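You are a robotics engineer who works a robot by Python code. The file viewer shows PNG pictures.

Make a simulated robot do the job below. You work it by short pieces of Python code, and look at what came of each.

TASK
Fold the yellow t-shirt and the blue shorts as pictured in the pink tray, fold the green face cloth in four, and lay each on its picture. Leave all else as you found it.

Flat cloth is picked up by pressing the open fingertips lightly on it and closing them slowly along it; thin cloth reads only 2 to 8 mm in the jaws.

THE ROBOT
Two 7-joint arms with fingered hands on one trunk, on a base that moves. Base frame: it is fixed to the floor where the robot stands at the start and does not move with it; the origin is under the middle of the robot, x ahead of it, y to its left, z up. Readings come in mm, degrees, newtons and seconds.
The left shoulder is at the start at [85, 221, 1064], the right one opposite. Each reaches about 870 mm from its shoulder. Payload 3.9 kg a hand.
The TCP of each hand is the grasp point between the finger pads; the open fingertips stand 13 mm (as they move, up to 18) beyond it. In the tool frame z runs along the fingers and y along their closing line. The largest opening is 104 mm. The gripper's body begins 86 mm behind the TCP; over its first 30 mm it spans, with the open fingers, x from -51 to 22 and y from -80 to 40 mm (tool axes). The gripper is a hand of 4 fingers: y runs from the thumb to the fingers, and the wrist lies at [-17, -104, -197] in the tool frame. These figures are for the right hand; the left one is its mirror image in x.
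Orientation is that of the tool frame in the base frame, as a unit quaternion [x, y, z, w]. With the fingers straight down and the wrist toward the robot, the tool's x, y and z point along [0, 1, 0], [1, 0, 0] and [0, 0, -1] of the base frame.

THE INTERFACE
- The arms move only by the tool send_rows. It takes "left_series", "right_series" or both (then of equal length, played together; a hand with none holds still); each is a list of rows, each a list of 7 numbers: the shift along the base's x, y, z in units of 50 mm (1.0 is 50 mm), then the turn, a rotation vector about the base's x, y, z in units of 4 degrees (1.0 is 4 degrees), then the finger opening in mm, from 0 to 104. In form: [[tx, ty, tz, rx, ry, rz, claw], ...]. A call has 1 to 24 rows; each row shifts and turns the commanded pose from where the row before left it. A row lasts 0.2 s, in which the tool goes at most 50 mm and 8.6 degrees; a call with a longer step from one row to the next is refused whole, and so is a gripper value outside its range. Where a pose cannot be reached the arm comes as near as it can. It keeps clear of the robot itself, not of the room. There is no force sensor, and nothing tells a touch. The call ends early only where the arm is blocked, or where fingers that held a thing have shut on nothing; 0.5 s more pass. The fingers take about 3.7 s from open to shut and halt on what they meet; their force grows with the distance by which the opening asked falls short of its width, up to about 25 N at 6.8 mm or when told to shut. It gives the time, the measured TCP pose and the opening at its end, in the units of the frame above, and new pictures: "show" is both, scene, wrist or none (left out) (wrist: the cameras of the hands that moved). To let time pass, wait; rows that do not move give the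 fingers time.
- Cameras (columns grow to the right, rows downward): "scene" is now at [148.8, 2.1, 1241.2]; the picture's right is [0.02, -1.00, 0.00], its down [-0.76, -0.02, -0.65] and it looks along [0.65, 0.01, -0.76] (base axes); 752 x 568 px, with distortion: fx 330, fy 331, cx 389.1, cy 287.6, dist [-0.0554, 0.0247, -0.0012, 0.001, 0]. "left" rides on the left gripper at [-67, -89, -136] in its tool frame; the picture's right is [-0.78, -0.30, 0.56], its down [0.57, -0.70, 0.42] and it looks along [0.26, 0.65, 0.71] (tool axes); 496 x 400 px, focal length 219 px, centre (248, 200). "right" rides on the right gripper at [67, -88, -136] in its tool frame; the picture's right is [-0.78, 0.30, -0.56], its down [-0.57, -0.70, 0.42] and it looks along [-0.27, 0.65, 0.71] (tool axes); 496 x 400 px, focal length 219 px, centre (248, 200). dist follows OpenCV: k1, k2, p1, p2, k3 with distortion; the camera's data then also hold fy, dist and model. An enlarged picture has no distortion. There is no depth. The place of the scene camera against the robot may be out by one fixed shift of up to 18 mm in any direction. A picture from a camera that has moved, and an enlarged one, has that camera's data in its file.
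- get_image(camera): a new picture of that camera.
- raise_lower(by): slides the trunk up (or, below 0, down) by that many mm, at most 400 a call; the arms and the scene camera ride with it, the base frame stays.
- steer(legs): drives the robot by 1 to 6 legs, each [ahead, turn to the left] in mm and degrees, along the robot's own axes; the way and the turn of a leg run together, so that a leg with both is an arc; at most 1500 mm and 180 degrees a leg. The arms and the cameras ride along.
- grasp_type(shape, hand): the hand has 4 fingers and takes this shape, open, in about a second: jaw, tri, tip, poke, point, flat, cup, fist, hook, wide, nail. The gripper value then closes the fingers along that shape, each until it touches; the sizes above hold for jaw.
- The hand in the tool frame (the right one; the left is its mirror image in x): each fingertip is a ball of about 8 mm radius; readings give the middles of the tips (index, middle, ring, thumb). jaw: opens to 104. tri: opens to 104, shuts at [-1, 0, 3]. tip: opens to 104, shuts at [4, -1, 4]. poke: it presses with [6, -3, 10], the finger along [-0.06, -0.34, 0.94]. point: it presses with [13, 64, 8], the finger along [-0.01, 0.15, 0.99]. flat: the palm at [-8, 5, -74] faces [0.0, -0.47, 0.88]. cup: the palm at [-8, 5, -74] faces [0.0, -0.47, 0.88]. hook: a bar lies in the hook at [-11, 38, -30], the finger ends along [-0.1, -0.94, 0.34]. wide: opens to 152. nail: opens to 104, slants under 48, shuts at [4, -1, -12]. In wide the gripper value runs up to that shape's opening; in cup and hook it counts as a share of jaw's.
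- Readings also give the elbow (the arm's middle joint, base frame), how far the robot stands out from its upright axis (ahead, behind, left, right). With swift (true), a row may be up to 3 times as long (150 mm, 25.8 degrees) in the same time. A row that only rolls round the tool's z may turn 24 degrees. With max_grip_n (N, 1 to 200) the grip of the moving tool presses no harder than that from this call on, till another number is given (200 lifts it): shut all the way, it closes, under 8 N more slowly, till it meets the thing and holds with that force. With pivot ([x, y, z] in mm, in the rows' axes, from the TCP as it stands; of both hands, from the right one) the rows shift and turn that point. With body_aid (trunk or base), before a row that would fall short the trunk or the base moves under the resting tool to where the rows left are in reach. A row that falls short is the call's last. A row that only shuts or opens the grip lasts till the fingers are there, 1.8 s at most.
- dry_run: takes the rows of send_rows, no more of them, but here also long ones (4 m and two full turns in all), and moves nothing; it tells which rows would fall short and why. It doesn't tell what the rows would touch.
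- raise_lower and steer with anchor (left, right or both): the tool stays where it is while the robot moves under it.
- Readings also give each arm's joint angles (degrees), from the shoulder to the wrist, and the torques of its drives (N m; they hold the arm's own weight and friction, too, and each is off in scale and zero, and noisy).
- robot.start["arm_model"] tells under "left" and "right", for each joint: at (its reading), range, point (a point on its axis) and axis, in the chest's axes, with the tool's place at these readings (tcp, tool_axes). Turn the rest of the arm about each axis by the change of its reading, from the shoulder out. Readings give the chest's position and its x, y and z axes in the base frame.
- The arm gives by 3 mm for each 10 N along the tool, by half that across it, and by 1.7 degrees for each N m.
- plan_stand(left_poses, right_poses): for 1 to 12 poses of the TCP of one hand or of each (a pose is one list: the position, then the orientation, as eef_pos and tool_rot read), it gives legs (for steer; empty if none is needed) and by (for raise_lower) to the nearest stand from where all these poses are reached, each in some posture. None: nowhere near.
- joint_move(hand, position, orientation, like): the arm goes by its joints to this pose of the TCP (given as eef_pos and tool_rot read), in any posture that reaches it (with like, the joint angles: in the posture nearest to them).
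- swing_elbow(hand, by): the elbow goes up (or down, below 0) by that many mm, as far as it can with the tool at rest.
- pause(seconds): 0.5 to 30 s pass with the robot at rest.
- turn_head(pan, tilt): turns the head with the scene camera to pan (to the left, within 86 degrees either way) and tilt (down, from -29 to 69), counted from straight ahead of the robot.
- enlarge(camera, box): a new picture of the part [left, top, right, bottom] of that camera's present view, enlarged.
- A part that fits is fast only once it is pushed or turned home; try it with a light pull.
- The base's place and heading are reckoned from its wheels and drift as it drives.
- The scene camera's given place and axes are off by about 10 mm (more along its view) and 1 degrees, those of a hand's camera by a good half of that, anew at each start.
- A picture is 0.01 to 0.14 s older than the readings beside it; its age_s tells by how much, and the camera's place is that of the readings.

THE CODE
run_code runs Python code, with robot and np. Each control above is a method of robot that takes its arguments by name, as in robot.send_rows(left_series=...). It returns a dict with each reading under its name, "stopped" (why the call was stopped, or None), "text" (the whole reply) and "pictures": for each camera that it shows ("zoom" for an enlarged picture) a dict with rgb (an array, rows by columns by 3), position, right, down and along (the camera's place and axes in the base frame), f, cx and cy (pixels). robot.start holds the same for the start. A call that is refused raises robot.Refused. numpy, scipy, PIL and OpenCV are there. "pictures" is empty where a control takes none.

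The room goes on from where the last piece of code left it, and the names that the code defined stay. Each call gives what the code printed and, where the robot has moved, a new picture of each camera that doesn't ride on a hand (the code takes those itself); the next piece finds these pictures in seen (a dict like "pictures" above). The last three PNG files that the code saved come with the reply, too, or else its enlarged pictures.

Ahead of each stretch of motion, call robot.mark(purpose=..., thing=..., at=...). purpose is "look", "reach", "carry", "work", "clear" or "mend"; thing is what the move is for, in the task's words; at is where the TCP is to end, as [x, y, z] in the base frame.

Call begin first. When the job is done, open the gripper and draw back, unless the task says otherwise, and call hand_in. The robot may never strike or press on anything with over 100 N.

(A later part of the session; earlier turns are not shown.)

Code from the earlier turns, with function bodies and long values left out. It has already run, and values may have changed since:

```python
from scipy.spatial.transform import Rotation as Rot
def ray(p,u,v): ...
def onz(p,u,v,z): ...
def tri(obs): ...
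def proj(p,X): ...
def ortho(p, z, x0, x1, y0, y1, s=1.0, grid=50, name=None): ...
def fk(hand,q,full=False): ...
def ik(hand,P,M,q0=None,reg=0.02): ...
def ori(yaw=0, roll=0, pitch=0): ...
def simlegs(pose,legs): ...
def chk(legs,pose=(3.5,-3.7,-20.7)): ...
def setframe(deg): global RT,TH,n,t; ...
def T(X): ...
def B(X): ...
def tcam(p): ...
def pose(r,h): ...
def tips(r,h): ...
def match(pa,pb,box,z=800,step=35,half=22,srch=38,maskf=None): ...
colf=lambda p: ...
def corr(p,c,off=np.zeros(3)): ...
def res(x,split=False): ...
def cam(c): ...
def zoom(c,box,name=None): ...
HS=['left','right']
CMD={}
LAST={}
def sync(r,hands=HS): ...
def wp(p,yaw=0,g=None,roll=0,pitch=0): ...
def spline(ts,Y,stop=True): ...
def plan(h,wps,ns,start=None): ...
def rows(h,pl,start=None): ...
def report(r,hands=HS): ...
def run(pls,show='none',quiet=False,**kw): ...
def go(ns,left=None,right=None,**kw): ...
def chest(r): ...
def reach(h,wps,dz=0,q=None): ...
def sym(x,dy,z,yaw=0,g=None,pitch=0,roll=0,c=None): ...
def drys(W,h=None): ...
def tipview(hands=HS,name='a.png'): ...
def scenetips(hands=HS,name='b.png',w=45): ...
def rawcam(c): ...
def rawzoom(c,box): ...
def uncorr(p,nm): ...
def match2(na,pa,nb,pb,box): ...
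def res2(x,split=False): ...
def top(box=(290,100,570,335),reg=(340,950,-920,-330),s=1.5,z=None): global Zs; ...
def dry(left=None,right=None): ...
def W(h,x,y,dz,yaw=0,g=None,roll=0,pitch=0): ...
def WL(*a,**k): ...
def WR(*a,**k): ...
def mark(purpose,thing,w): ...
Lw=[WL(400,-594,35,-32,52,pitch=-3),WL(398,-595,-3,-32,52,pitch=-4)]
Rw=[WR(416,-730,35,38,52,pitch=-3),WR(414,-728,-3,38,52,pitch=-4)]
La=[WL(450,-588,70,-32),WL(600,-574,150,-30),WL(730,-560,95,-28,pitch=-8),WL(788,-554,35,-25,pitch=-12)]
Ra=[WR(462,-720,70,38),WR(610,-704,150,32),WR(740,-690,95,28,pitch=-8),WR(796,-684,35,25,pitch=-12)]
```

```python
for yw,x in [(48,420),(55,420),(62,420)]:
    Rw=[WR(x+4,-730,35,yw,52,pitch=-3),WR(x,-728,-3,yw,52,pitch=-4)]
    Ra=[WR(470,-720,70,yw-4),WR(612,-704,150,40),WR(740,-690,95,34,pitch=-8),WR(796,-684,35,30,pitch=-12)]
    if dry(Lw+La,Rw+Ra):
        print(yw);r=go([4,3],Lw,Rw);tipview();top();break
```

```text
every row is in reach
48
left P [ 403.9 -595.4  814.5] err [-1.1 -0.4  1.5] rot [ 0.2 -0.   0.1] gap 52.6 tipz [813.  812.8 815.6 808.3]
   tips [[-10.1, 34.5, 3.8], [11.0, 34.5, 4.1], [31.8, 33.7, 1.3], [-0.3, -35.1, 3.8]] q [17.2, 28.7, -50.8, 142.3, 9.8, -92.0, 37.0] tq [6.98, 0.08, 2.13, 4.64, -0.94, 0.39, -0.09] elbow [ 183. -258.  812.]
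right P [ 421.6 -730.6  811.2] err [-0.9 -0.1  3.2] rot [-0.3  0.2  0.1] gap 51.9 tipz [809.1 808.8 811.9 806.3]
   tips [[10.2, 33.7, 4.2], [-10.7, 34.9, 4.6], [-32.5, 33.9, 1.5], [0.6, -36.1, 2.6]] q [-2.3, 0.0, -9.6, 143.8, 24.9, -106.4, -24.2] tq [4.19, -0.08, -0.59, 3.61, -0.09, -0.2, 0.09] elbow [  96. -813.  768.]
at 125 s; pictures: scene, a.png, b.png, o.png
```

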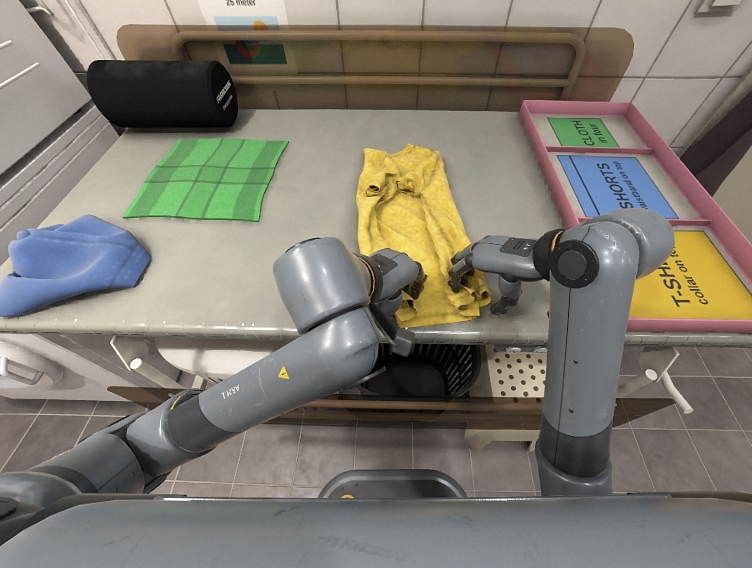

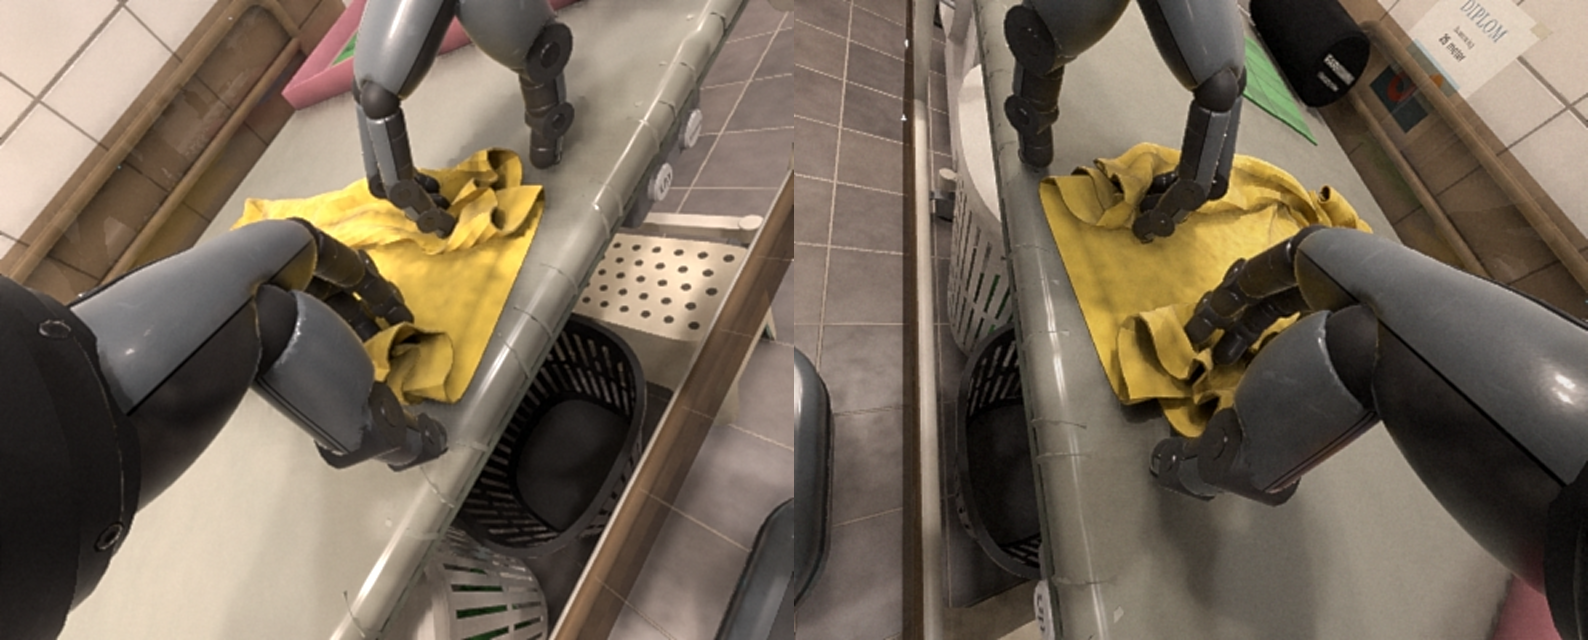

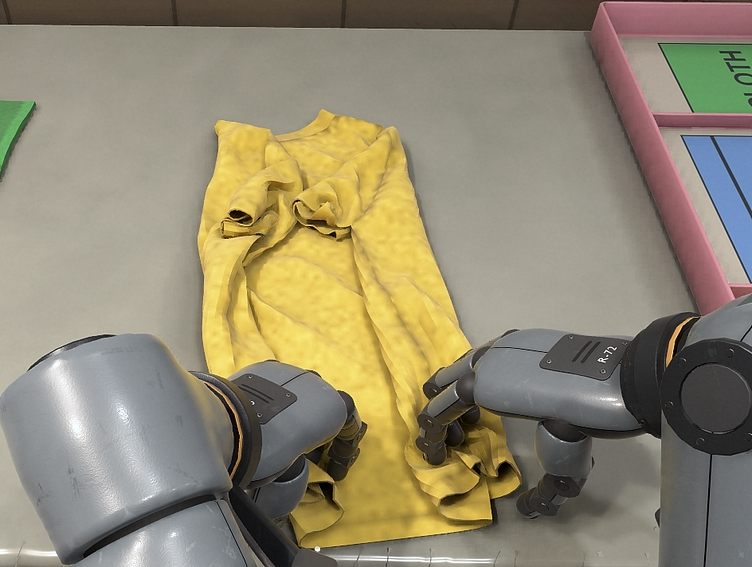

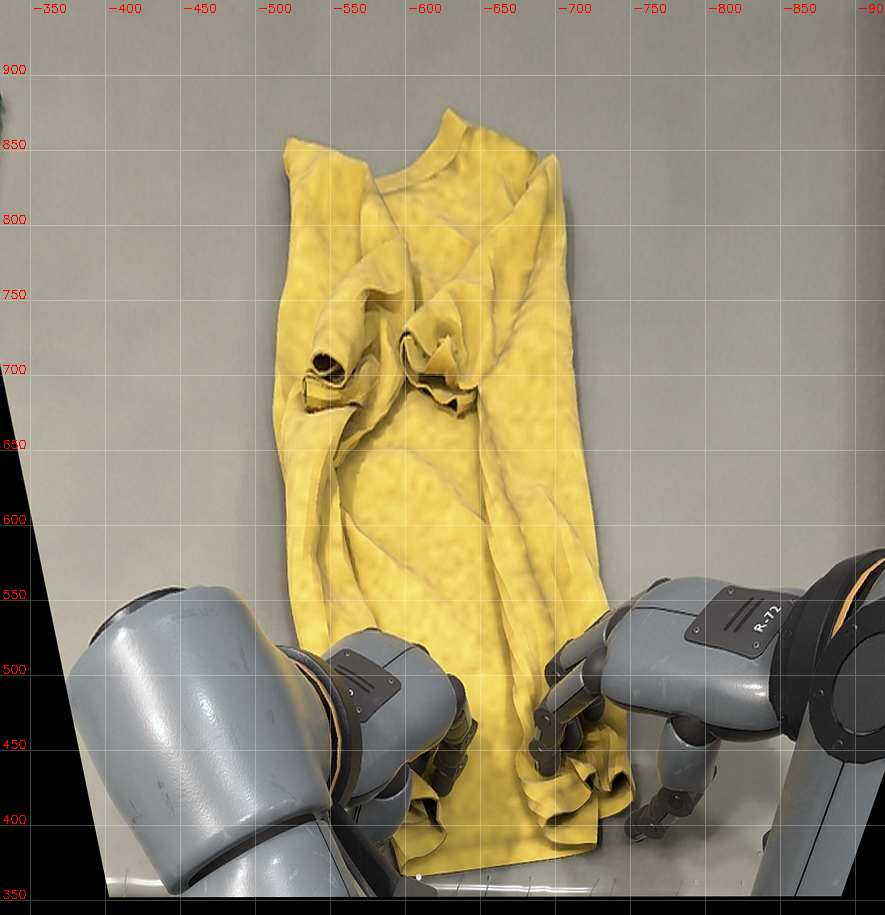

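```python
Lw=[WL(404,-598,-4,-32,0,pitch=-3),WL(404,-598,-4,-32,0,pitch=-3),WL(452,-592,68,-32,0),WL(560,-579,135,-30,0)]
Rw=[WR(424,-724,-3,48,0,pitch=-3),WR(424,-724,-3,48,0,pitch=-3),WR(470,-717,68,44,0),WR(574,-705,135,41,0)]
mark("work","yellow t-shirt",Ra[-1])
r=go([12,3,4,5],Lw,Rw);tipview();top();
```

```text
left P [ 567.2 -579.3  951.9] err [ 0.2 -0.3  0.9] rot [-0.  -0.3  0. ] gap 7.8 tipz [948.4 947.7 952.4 952.2]
   tips [[-8.3, 12.8, 3.5], [10.9, 13.2, 4.3], [29.7, 7.3, -0.4], [-0.8, -3.5, -0.3]] q [48.5, 19.4, -26.3, 114.3, 35.9, -103.7, 27.2] tq [14.76, 2.52, 3.72, 3.41, -1.3, 0.66, -0.07] elbow [ 325. -323.  899.]
right P [ 575.8 -707.3  945.7] err [-0.7  0.2 -0.3] rot [-0.2 -0.   0.4] gap 8.5 tipz [941.3 943.5 946.  947.5]
   tips [[7.6, 12.8, 4.4], [-9.8, 12.7, 2.2], [-29.8, 8.9, -0.2], [0.4, -0.9, -1.8]] q [41.8, 33.7, -15.1, 116.9, 54.6, -98.9, 10.6] tq [13.45, 4.96, 5.89, 4.91, -0.87, 0.6, 0.17] elbow [ 300. -942.  904.]
at 131 s; pictures: scene, a.png, b.png, o.png
```

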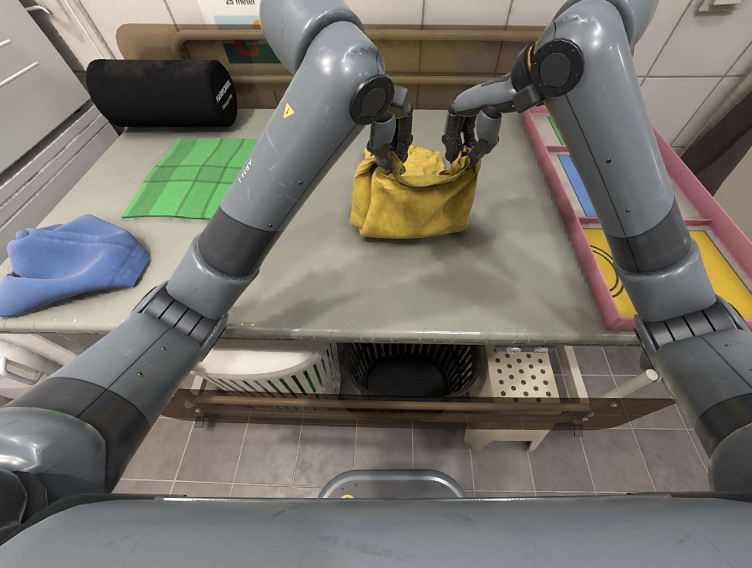

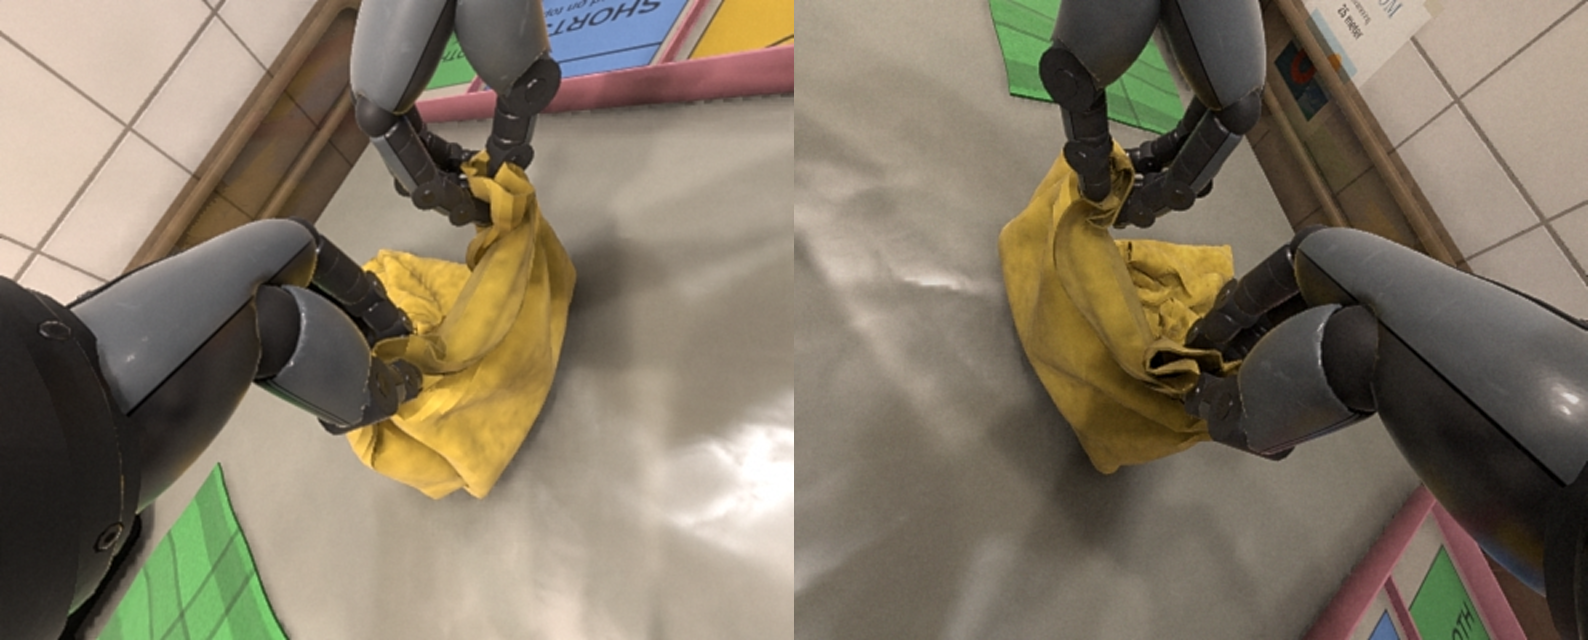

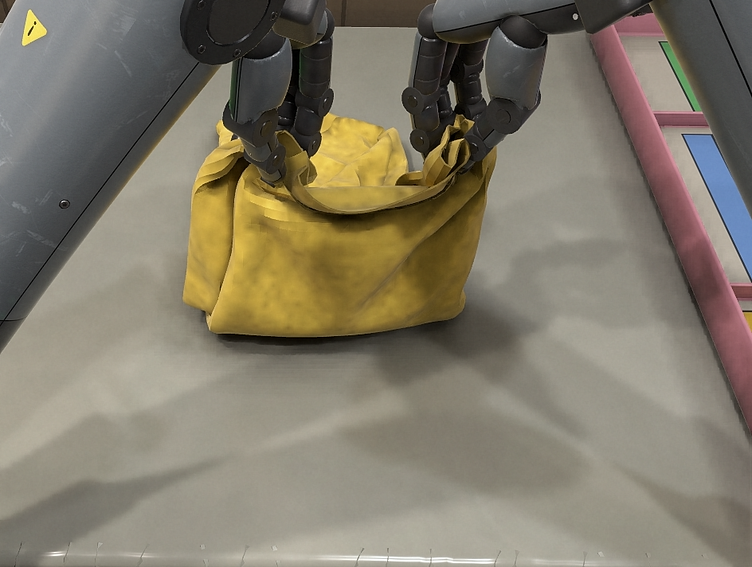

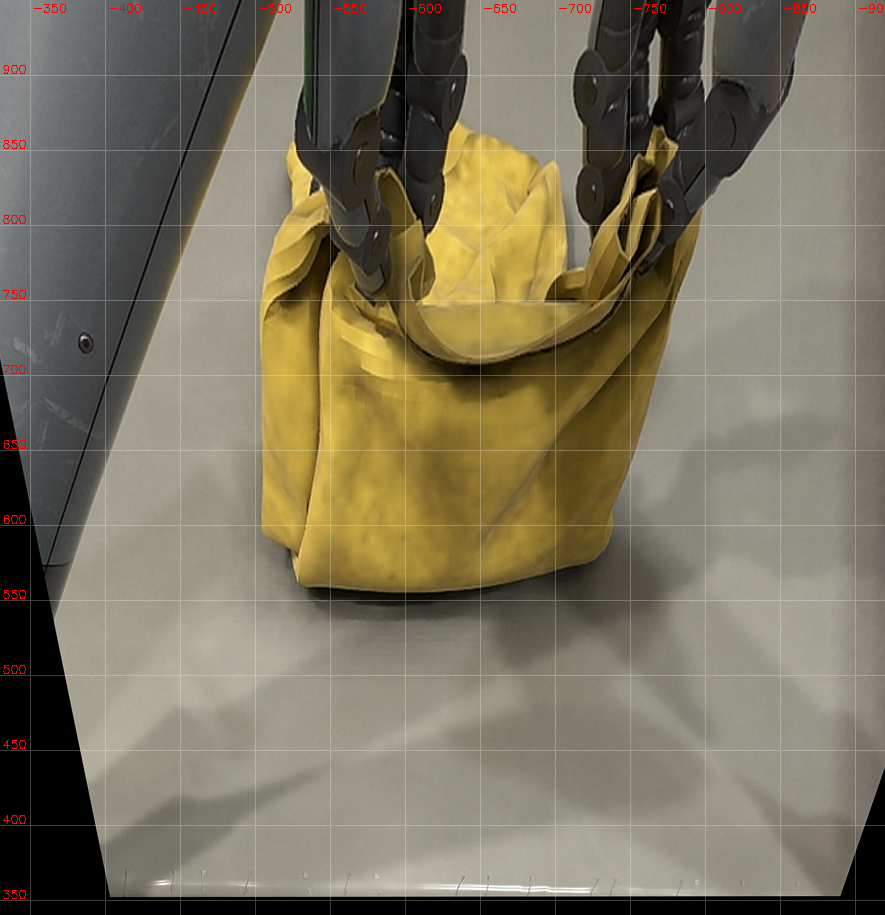

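```python
print({h:(CMD[h][0].round(1),CMD[h][2]) for h in HS})
Lw=[WL(660,-568,130,-29,0,pitch=-4),WL(740,-558,85,-28,0,pitch=-9),WL(786,-552,38,-26,0,pitch=-13)]
Rw=[WR(672,-698,130,37,0,pitch=-4),WR(750,-690,85,33,0,pitch=-9),WR(794,-685,38,30,0,pitch=-13)]
mark("work","yellow t-shirt",Rw[-1])
if dry(Lw,Rw): r=go([4,3,4],Lw,Rw);tipview();top();
```

```text
{'left': (array([ 567., -579.,  951.]), 0.0), 'right': (array([ 576.5, -707.5,  946. ]), 0.0)}
every row is in reach
left P [ 792.9 -552.1  854. ] err [-0.1 -0.1  0. ] rot [ 0.1  0.  -0. ] gap 6.6 tipz [852.5 852.8 856.1 853.5]
   tips [[-7.4, 11.6, 4.2], [10.9, 13.2, 4.3], [29.7, 7.3, -0.4], [-0.8, -3.5, -0.3]] q [57.7, 15.6, -27.6, 64.1, 33.2, -57.9, 9.2] tq [20.3, 4.45, 3.54, 5.19, -1.31, 0.83, -0.05] elbow [ 350. -355.  934.]
right P [ 796.  -687.8  848.6] err [-0.5 -0.3 -0.4] rot [ 0.2 -0.   0.2] gap 5.6 tipz [847.8 847.3 850.2 850.1]
   tips [[7.4, 11.7, 3.6], [-11.5, 12.2, 4.1], [-30.2, 6.9, -0.1], [0.4, -0.9, -1.8]] q [55.3, 21.5, -24.1, 65.5, 42.7, -58.1, -1.5] tq [17.98, 6.58, 4.85, 8.14, -0.9, 0.7, 0.21] elbow [ 349. -865.  933.]
at 134 s; pictures: scene, a.png, b.png, o.png
```

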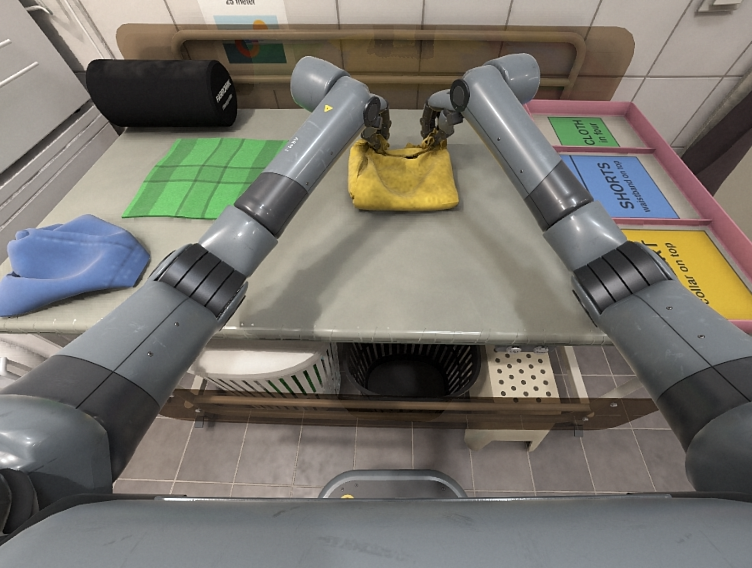

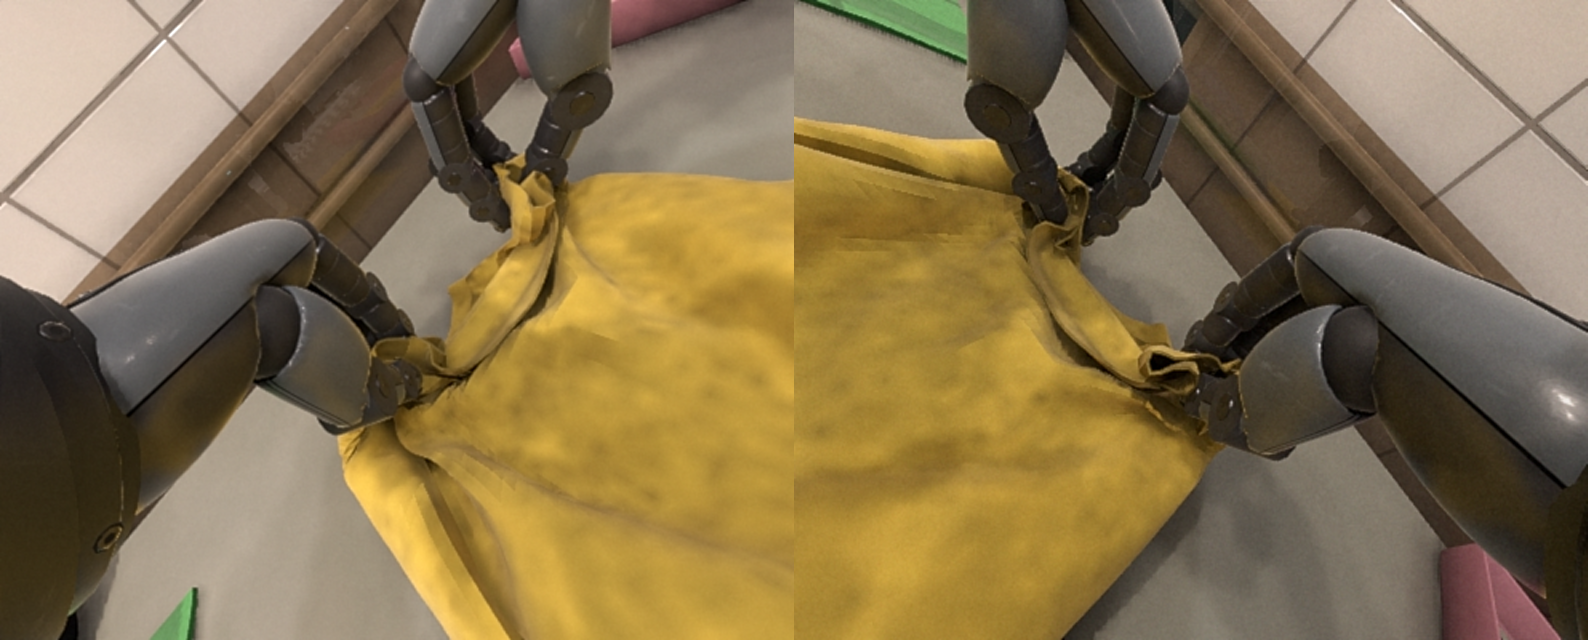

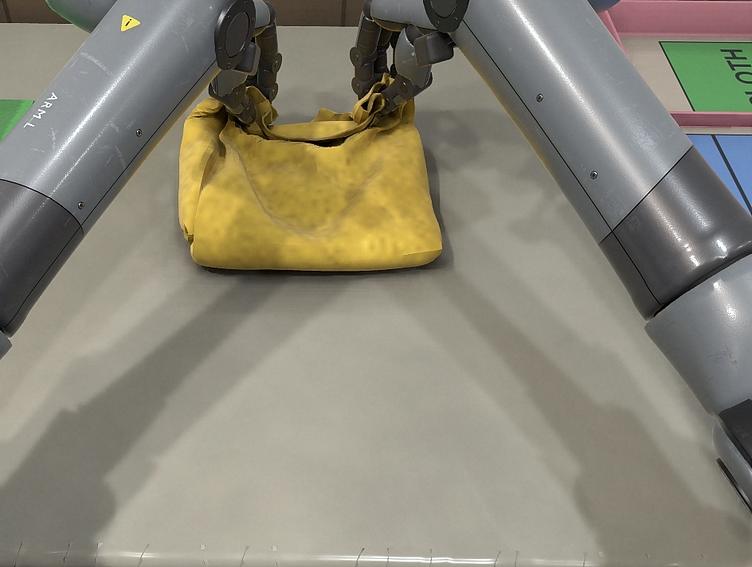

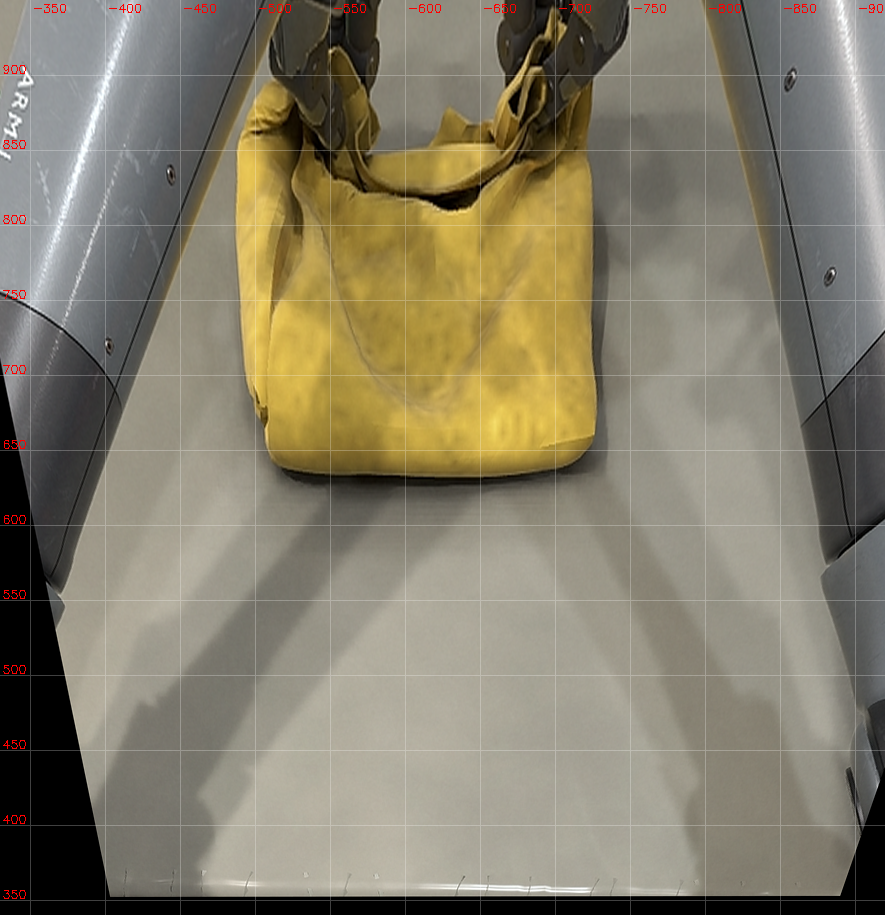

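```python
Lw=[WL(782,-560,22,-26,0,pitch=-13),WL(784,-560,22,-25,32,pitch=-14),WL(836,-560,27,-20,46,pitch=-22),WL(842,-556,80,-20,54,pitch=-22),WL(660,-500,110,-25,64,pitch=-5)]
Rw=[WR(790,-690,22,30,0,pitch=-13),WR(792,-690,22,28,32,pitch=-14),WR(842,-686,27,22,46,pitch=-22),WR(848,-690,80,22,54,pitch=-22),WR(660,-740,110,25,64,pitch=-5)]
mark("clear","yellow t-shirt",Rw[-1])
if dry(Lw,Rw): r=go([2,6,4,3,7],Lw,Rw,quiet=True);tipview();top();
```

```text
every row is in reach
at 139 s; pictures: scene, a.png, b.png, o.png
```

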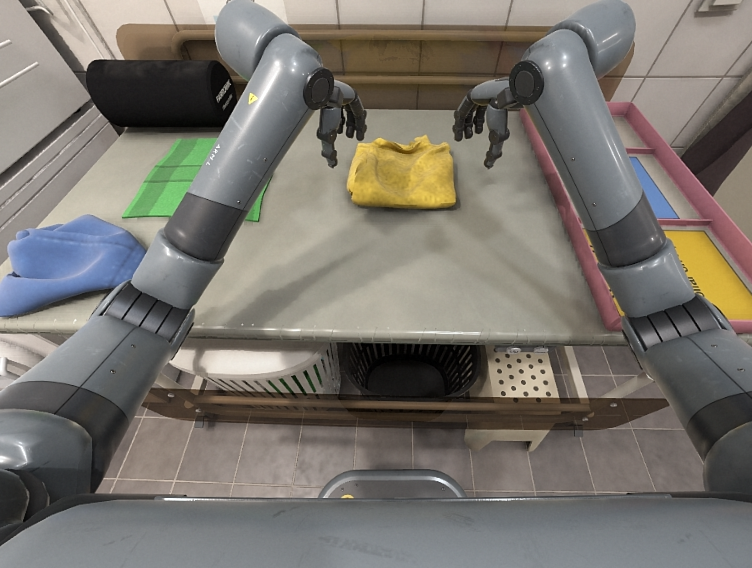

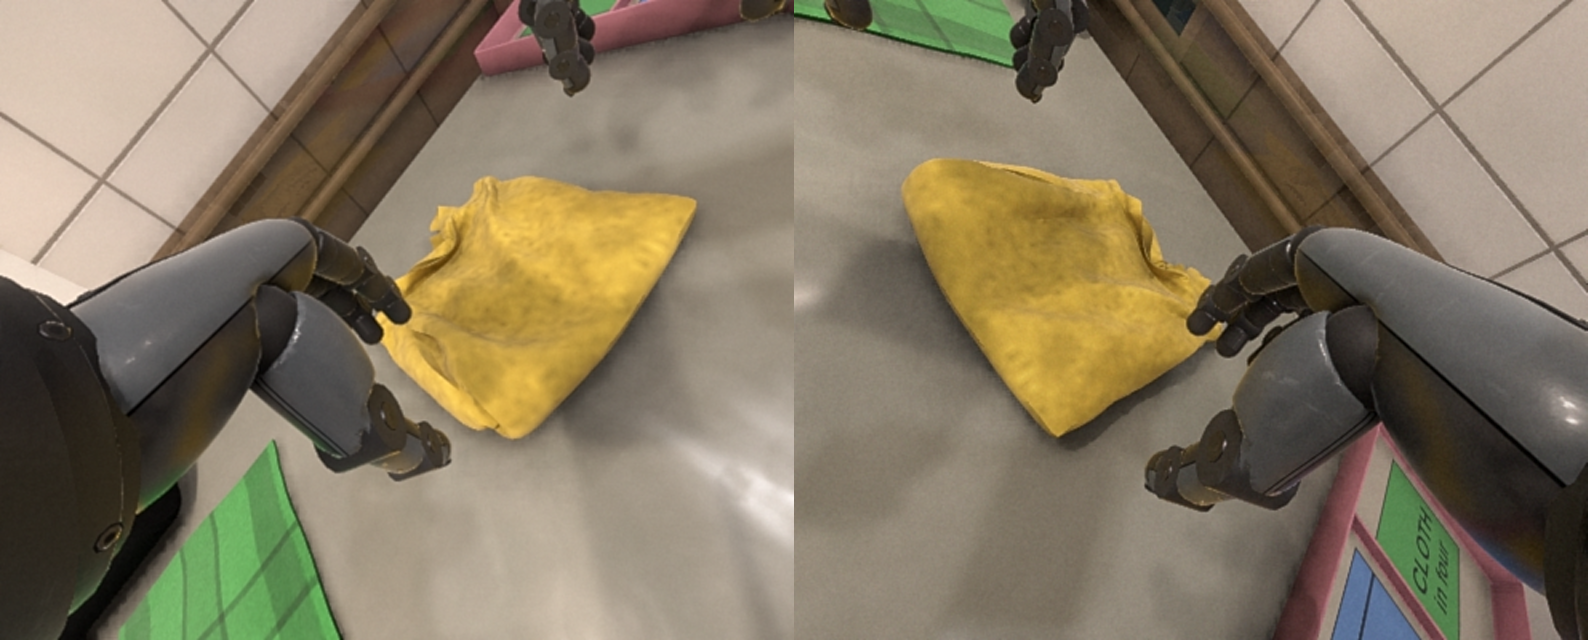

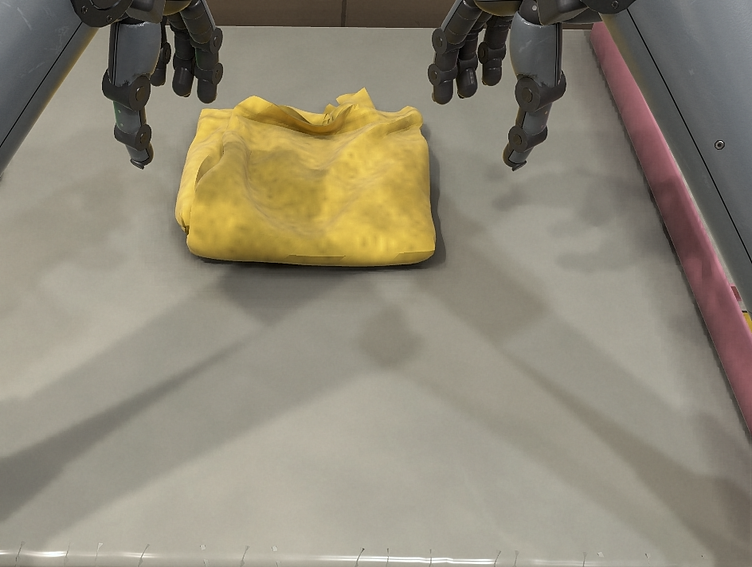

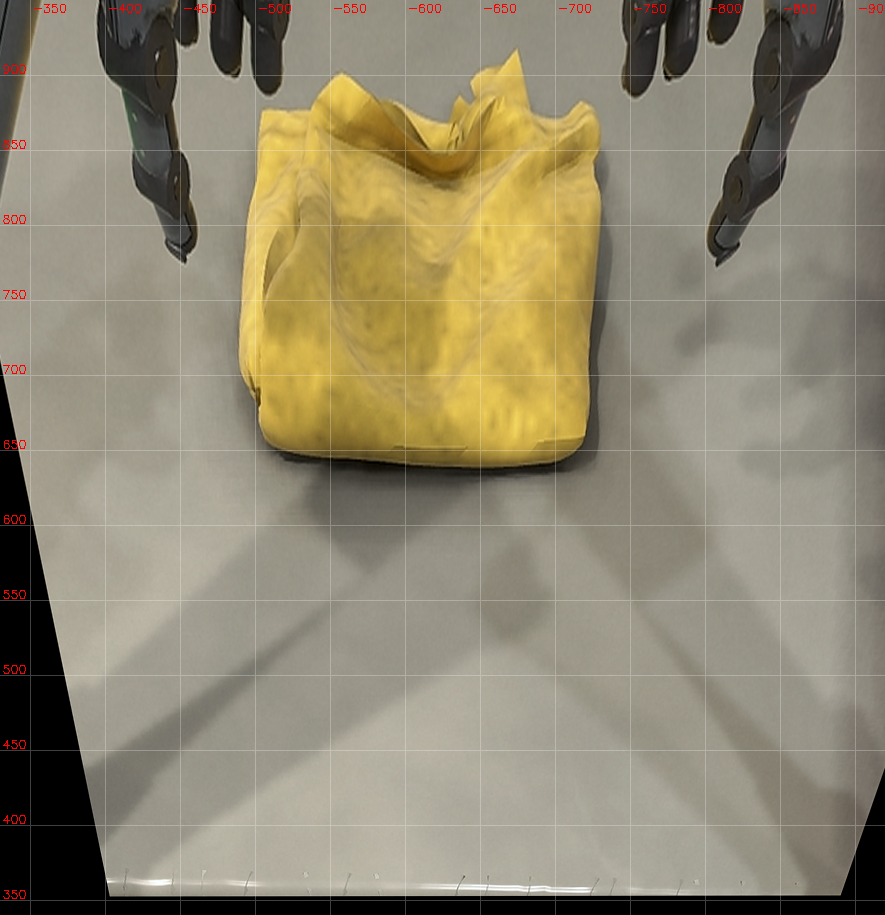

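```python
def pair(x,y,dz,psi,half=68,toe=18,g=0,pitch=-25):
    a=np.radians(psi);o=half*np.array([-np.sin(a),np.cos(a)])
    return WL(x+o[0],y+o[1],dz,psi-toe,g,pitch=pitch),WR(x-o[0],y-o[1],dz,psi+toe,g,pitch=pitch)
def reachb(h,wps,base,phi,q,zc=1058):
    A=Rot.from_euler('z',phi,degrees=True).as_matrix();c=np.array([base[0],base[1],zc]);out=[]
    for P,M,_ in wps:
        q,ep,er=ik(h,A.T@(P-c),A.T@M,q,reg=0.05);e=A@fk(h,q,True)[2][3]+c
        out.append(f"{h[0]} phi{phi} P{P.round()} q{q.round()} err {ep:.0f}/{er:.0f} elbow {e.round()}")
    print('\n'.join(out));return q
for i,h in enumerate(HS):
    q=LAST['r'][h+'_joint angles'];b=(7,-595)
    q=reachb(h,[pair(652,-610,2,0)[i],pair(640,-640,200,-10,pitch=-20)[i],pair(560,-800,325,-45,pitch=-15)[i]],b,0,q)
    for phi in [-20,-40,-62]: q=reachb(h,[pair(560,-800,325,-45,pitch=-15)[i]],b,phi,q)
    q=reachb(h,[pair(487,-945,310,-90,pitch=-15)[i],pair(487,-1060,140,-90,pitch=-15)[i],pair(487,-1180,25,-90,pitch=-20)[i]],b,-62,q)
```

```text
l phi0 P[ 659. -542.  818.] q[ 24.  19. -31. 106.   3. -57.  29.] err 0/0 elbow [ 225. -301.  815.]
l phi0 P[ 659. -573. 1016.] q[ 51.  20. -21. 107.  29. -84.  21.] err 0/0 elbow [ 335. -324.  913.]
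l phi0 P[ 615. -752. 1141.] q[ 84.   6. -17.  76.  55. -88.   0.] err 0/0 elbow [ 380. -440. 1054.]
l phi-20 P[ 615. -752. 1141.] q[  68.   21.   -5.   98.   51. -102.    6.] err 0/0 elbow [ 442. -477. 1001.]
l phi-40 P[ 615. -752. 1141.] q[  54.   38.   13.  113.   54. -113.   10.] err 0/0 elbow [ 487. -522.  971.]
l phi-62 P[ 615. -752. 1141.] q[  22.   63.   46.  123.   72. -113.   16.] err 0/0 elbow [ 512. -517.  967.]
l phi-62 P[ 562. -945. 1126.] q[  51.   49.   18.   98.   81. -108.  -12.] err 0/0 elbow [ 508. -657.  991.]
l phi-62 P[  562. -1060.   956.] q[ 42.  38.   4.  91.  68. -87. -25.] err 0/0 elbow [ 472. -672.  922.]
l phi-62 P[  562. -1180.   841.] q[ 52.  27.  -4.  59.  65. -66. -43.] err 0/0 elbow [ 435. -739.  932.]
r phi0 P[ 654. -680.  813.] q[ 20.  20. -26. 109.   6. -57.  24.] err 0/0 elbow [ 206. -895.  807.]
r phi0 P[ 631. -709. 1011.] q[ 42.  20. -17. 117.  13. -95.  29.] err 0/0 elbow [ 307. -879.  880.]
r phi0 P[ 514. -851. 1136.] q[  66.   79.  -25.  133.   62. -113.   79.] err 0/0 elbow [  241. -1063.  1108.]
r phi-20 P[ 514. -851. 1136.] q[  84.   51.  -44.  118.   53. -108.   76.] err 0/0 elbow [  207. -1047.  1115.]
r phi-40 P[ 514. -851. 1136.] q[ 96.  28. -53. 101.  52. -96.  71.] err 0/0 elbow [  146. -1012.  1136.]
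r phi-62 P[ 514. -851. 1136.] q[109.   4. -55.  79.  54. -82.  63.] err 0/0 elbow [  84. -943. 1159.]
r phi-62 P[ 422. -948. 1121.] q[ 109.    9.  -60.   85.   52. -113.   95.] err 0/0 elbow [  65. -963. 1166.]
r phi-62 P[  422. -1062.   951.] q[ 91.  17. -76.  88.  40. -95.  98.] err 0/0 elbow [   22. -1017.  1082.]
r phi-62 P[  422. -1182.   836.] q[ 82.  17. -87.  72.  28. -74.  99.] err 0/0 elbow [    7. -1022.  1031.]
at 139 s; pictures: none, as the robot has not moved
```

```python
a=pair(650,-610,55,0,g=64);b=pair(652,-610,13,0,g=64)
a=(WL(656,-540,55,-18,64,pitch=-25),WR(650,-678,55,18,64,pitch=-25));b=(WL(656,-542,12,-18,64,pitch=-25),WR(650,-678,13,18,64,pitch=-25))
mark("reach","yellow t-shirt",b[1])
if dry([a[0],b[0]],[a[1],b[1]]): r=go([4,4],[a[0],b[0]],[a[1],b[1]]);tipview();top();
```

```text
every row is in reach
left P [ 662.  -542.1  830.7] err [-1.  -0.1  2.7] rot [ 0.   0.  -0.2] gap 62.0 tipz [844.3 844.3 846.6 811.2]
   tips [[-10.2, 40.0, 3.6], [10.8, 39.6, 3.5], [33.5, 38.4, 0.4], [1.0, -39.3, 3.2]] q [26.6, 22.0, -32.4, 106.1, 5.3, -58.1, 31.8] tq [11.56, 1.37, 2.73, 4.25, -0.48, 0.31, -0.09] elbow [ 235. -290.  826.]
right P [ 651.5 -680.7  825.6] err [-1.  -0.2  1.6] rot [-0.2  0.   0.2] gap 62.2 tipz [839.  837.8 842.1 806.8]
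   tips [[10.1, 40.1, 3.8], [-11.2, 38.7, 4.6], [-33.8, 39.8, 0.4], [0.5, -39.2, 2.5]] q [20.8, 23.0, -27.3, 110.5, 7.3, -58.0, 26.6] tq [10.89, 2.32, 3.58, 7.3, -0.59, 0.33, 0.11] elbow [ 213. -909.  815.]
at 141 s; pictures: scene, a.png, b.png, o.png
```

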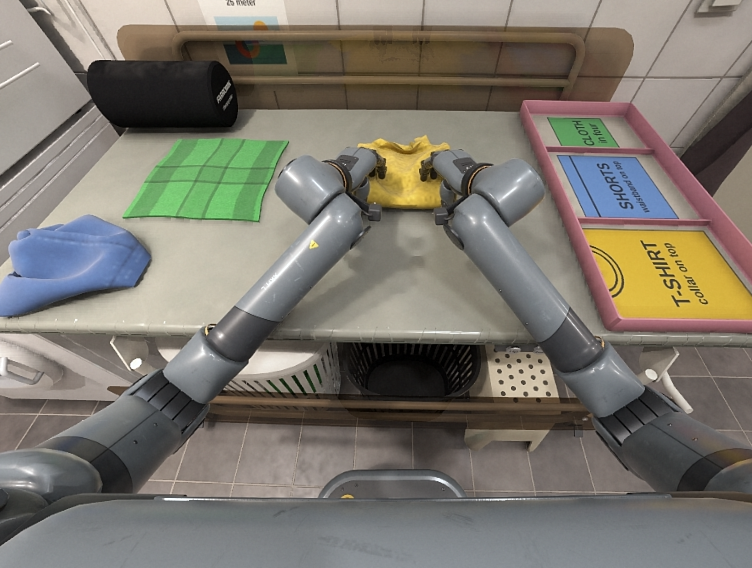

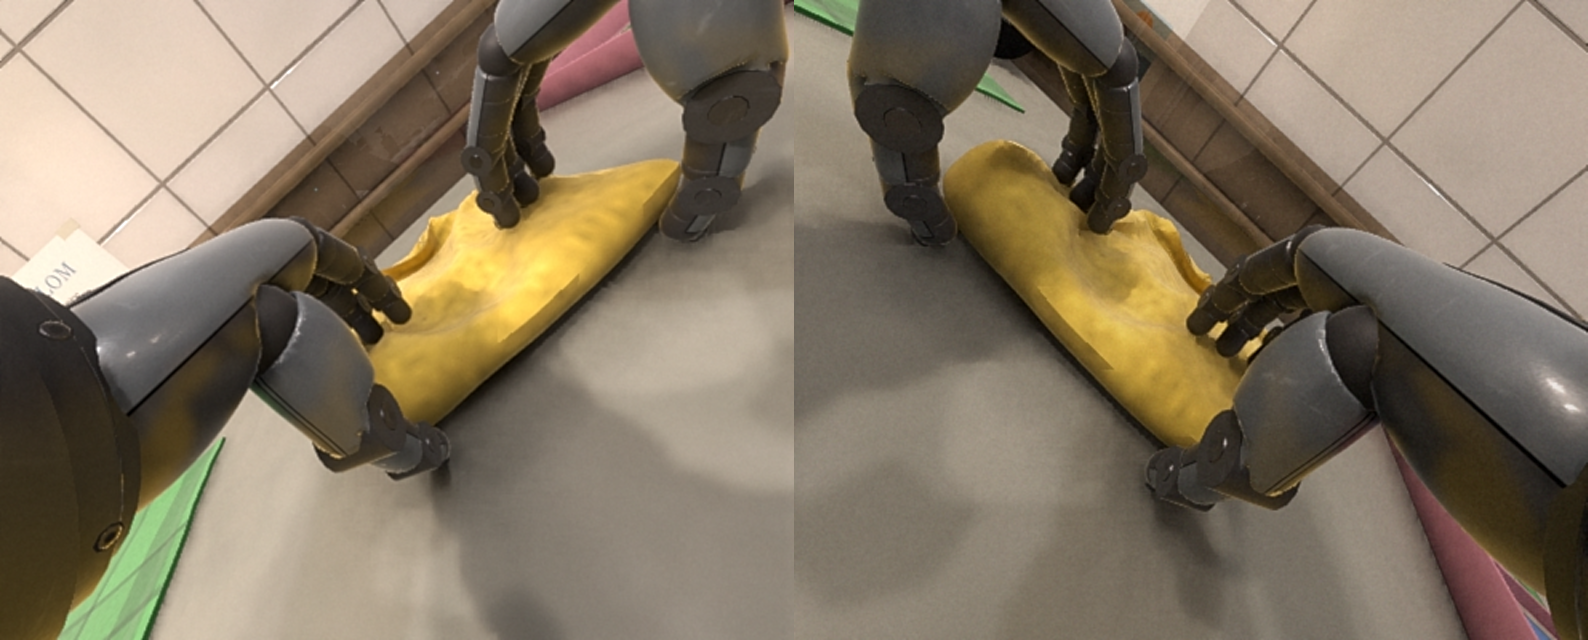

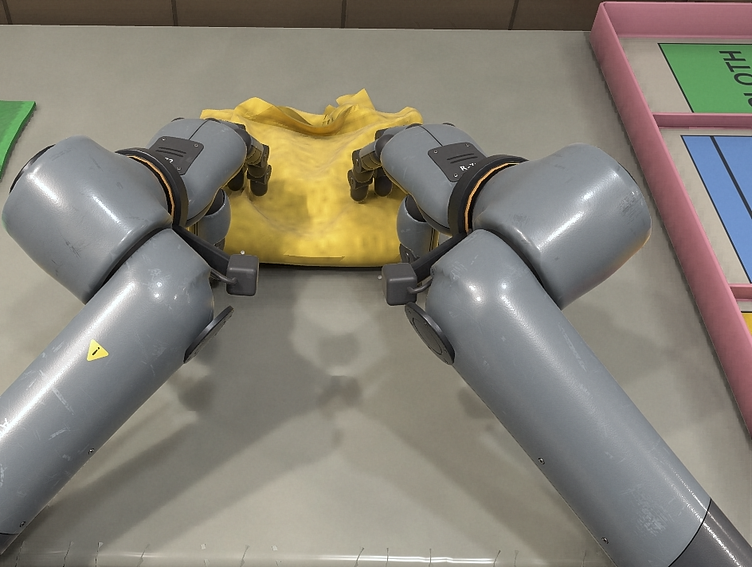

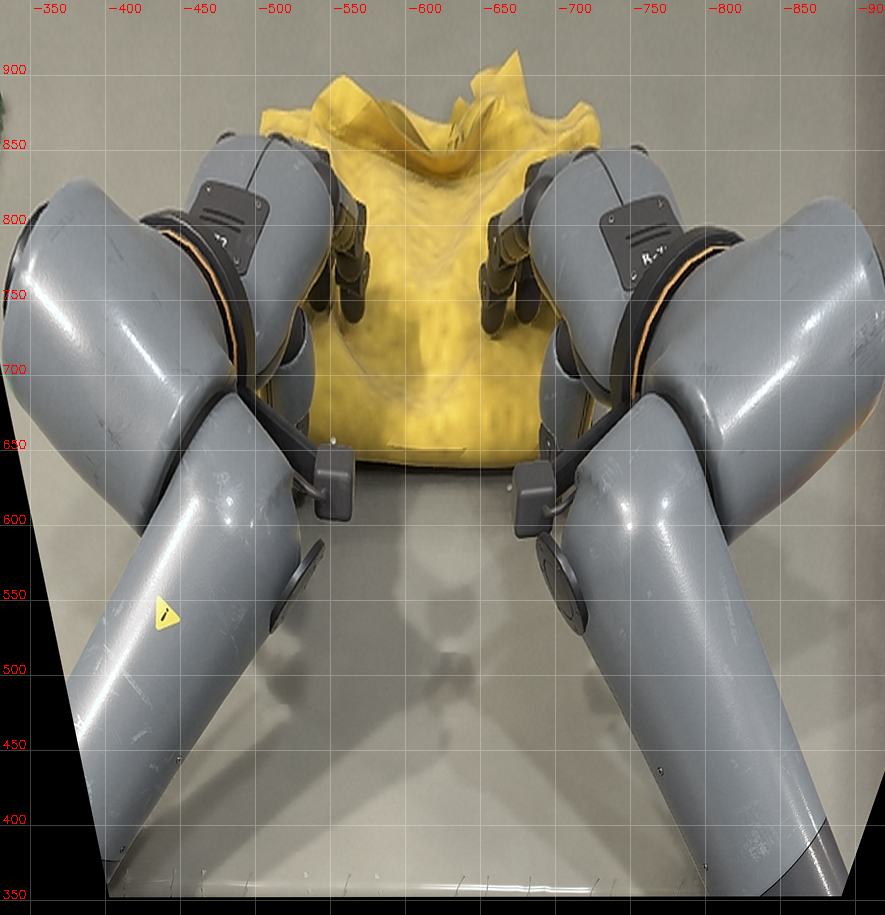

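```python
mark("carry","yellow t-shirt",pair(487,-1180,25,-90)[1])
r=go([14,3],[WL(658,-543,2,-18,0,pitch=-25)]*2,[WR(652,-677,2,18,0,pitch=-25)]*2)
r=go([4],[WL(660,-544,75,-18,0,pitch=-25)],[WR(654,-676,75,18,0,pitch=-25)])
tipview();top();
```

```text
left P [ 663.8 -543.1  820.7] err [-1.2 -0.1  2.7] rot [ 0.1 -0.1 -0.1] gap 9.0 tipz [823.3 822.6 824.5 819.4]
   tips [[-7.7, 14.1, 3.7], [11.4, 13.0, 4.0], [29.5, 10.8, 0.9], [-1.1, -4.2, -0.5]] q [26.0, 21.6, -32.8, 104.9, 4.4, -56.4, 32.0] tq [12.11, 1.55, 3.03, 4.34, -0.95, 0.26, -0.08] elbow [ 233. -292.  824.]
right P [ 653.5 -679.7  813.8] err [-1.  -0.2  0.8] rot [-0.1 -0.2  0.2] gap 11.3 tipz [816.8 816.6 817.6 810.7]
   tips [[7.5, 14.6, 3.5], [-11.0, 15.3, 4.1], [-29.7, 10.7, 0.9], [0.7, -6.0, 0.6]] q [20.1, 22.6, -27.7, 109.1, 6.3, -56.1, 26.7] tq [10.34, 2.2, 3.7, 6.91, -0.8, 0.13, 0.13] elbow [ 210. -908.  813.]
left P [ 666.5 -544.1  891.9] err [-0.5 -0.1  0.9] rot [ 0.1  0.1 -0. ] gap 8.3 tipz [894.5 893.8 895.6 890.6]
   tips [[-7.7, 14.1, 3.7], [11.4, 13.0, 4.0], [30.0, 8.7, 0.0], [-1.1, -4.2, -0.5]] q [32.8, 22.1, -29.6, 108.8, 10.0, -66.3, 30.6] tq [15.27, 1.0, 3.91, 5.15, -1.45, 0.79, -0.04] elbow [ 265. -294.  845.]
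right P [ 656.  -679.5  885.6] err [-0.5 -1.  -0.4] rot [-0.1  0.1 -0.1] gap 10.9 tipz [888.9 888.  888.2 882.5]
   tips [[8.0, 14.2, 2.9], [-10.0, 14.9, 4.3], [-30.1, 9.6, 1.7], [0.7, -6.0, 0.6]] q [27.2, 23.5, -24.7, 113.4, 11.6, -66.6, 26.2] tq [12.85, 2.13, 4.8, 7.98, -1.22, 0.78, 0.17] elbow [ 244. -908.  832.]
at 148 s; pictures: scene, a.png, b.png, o.png
```

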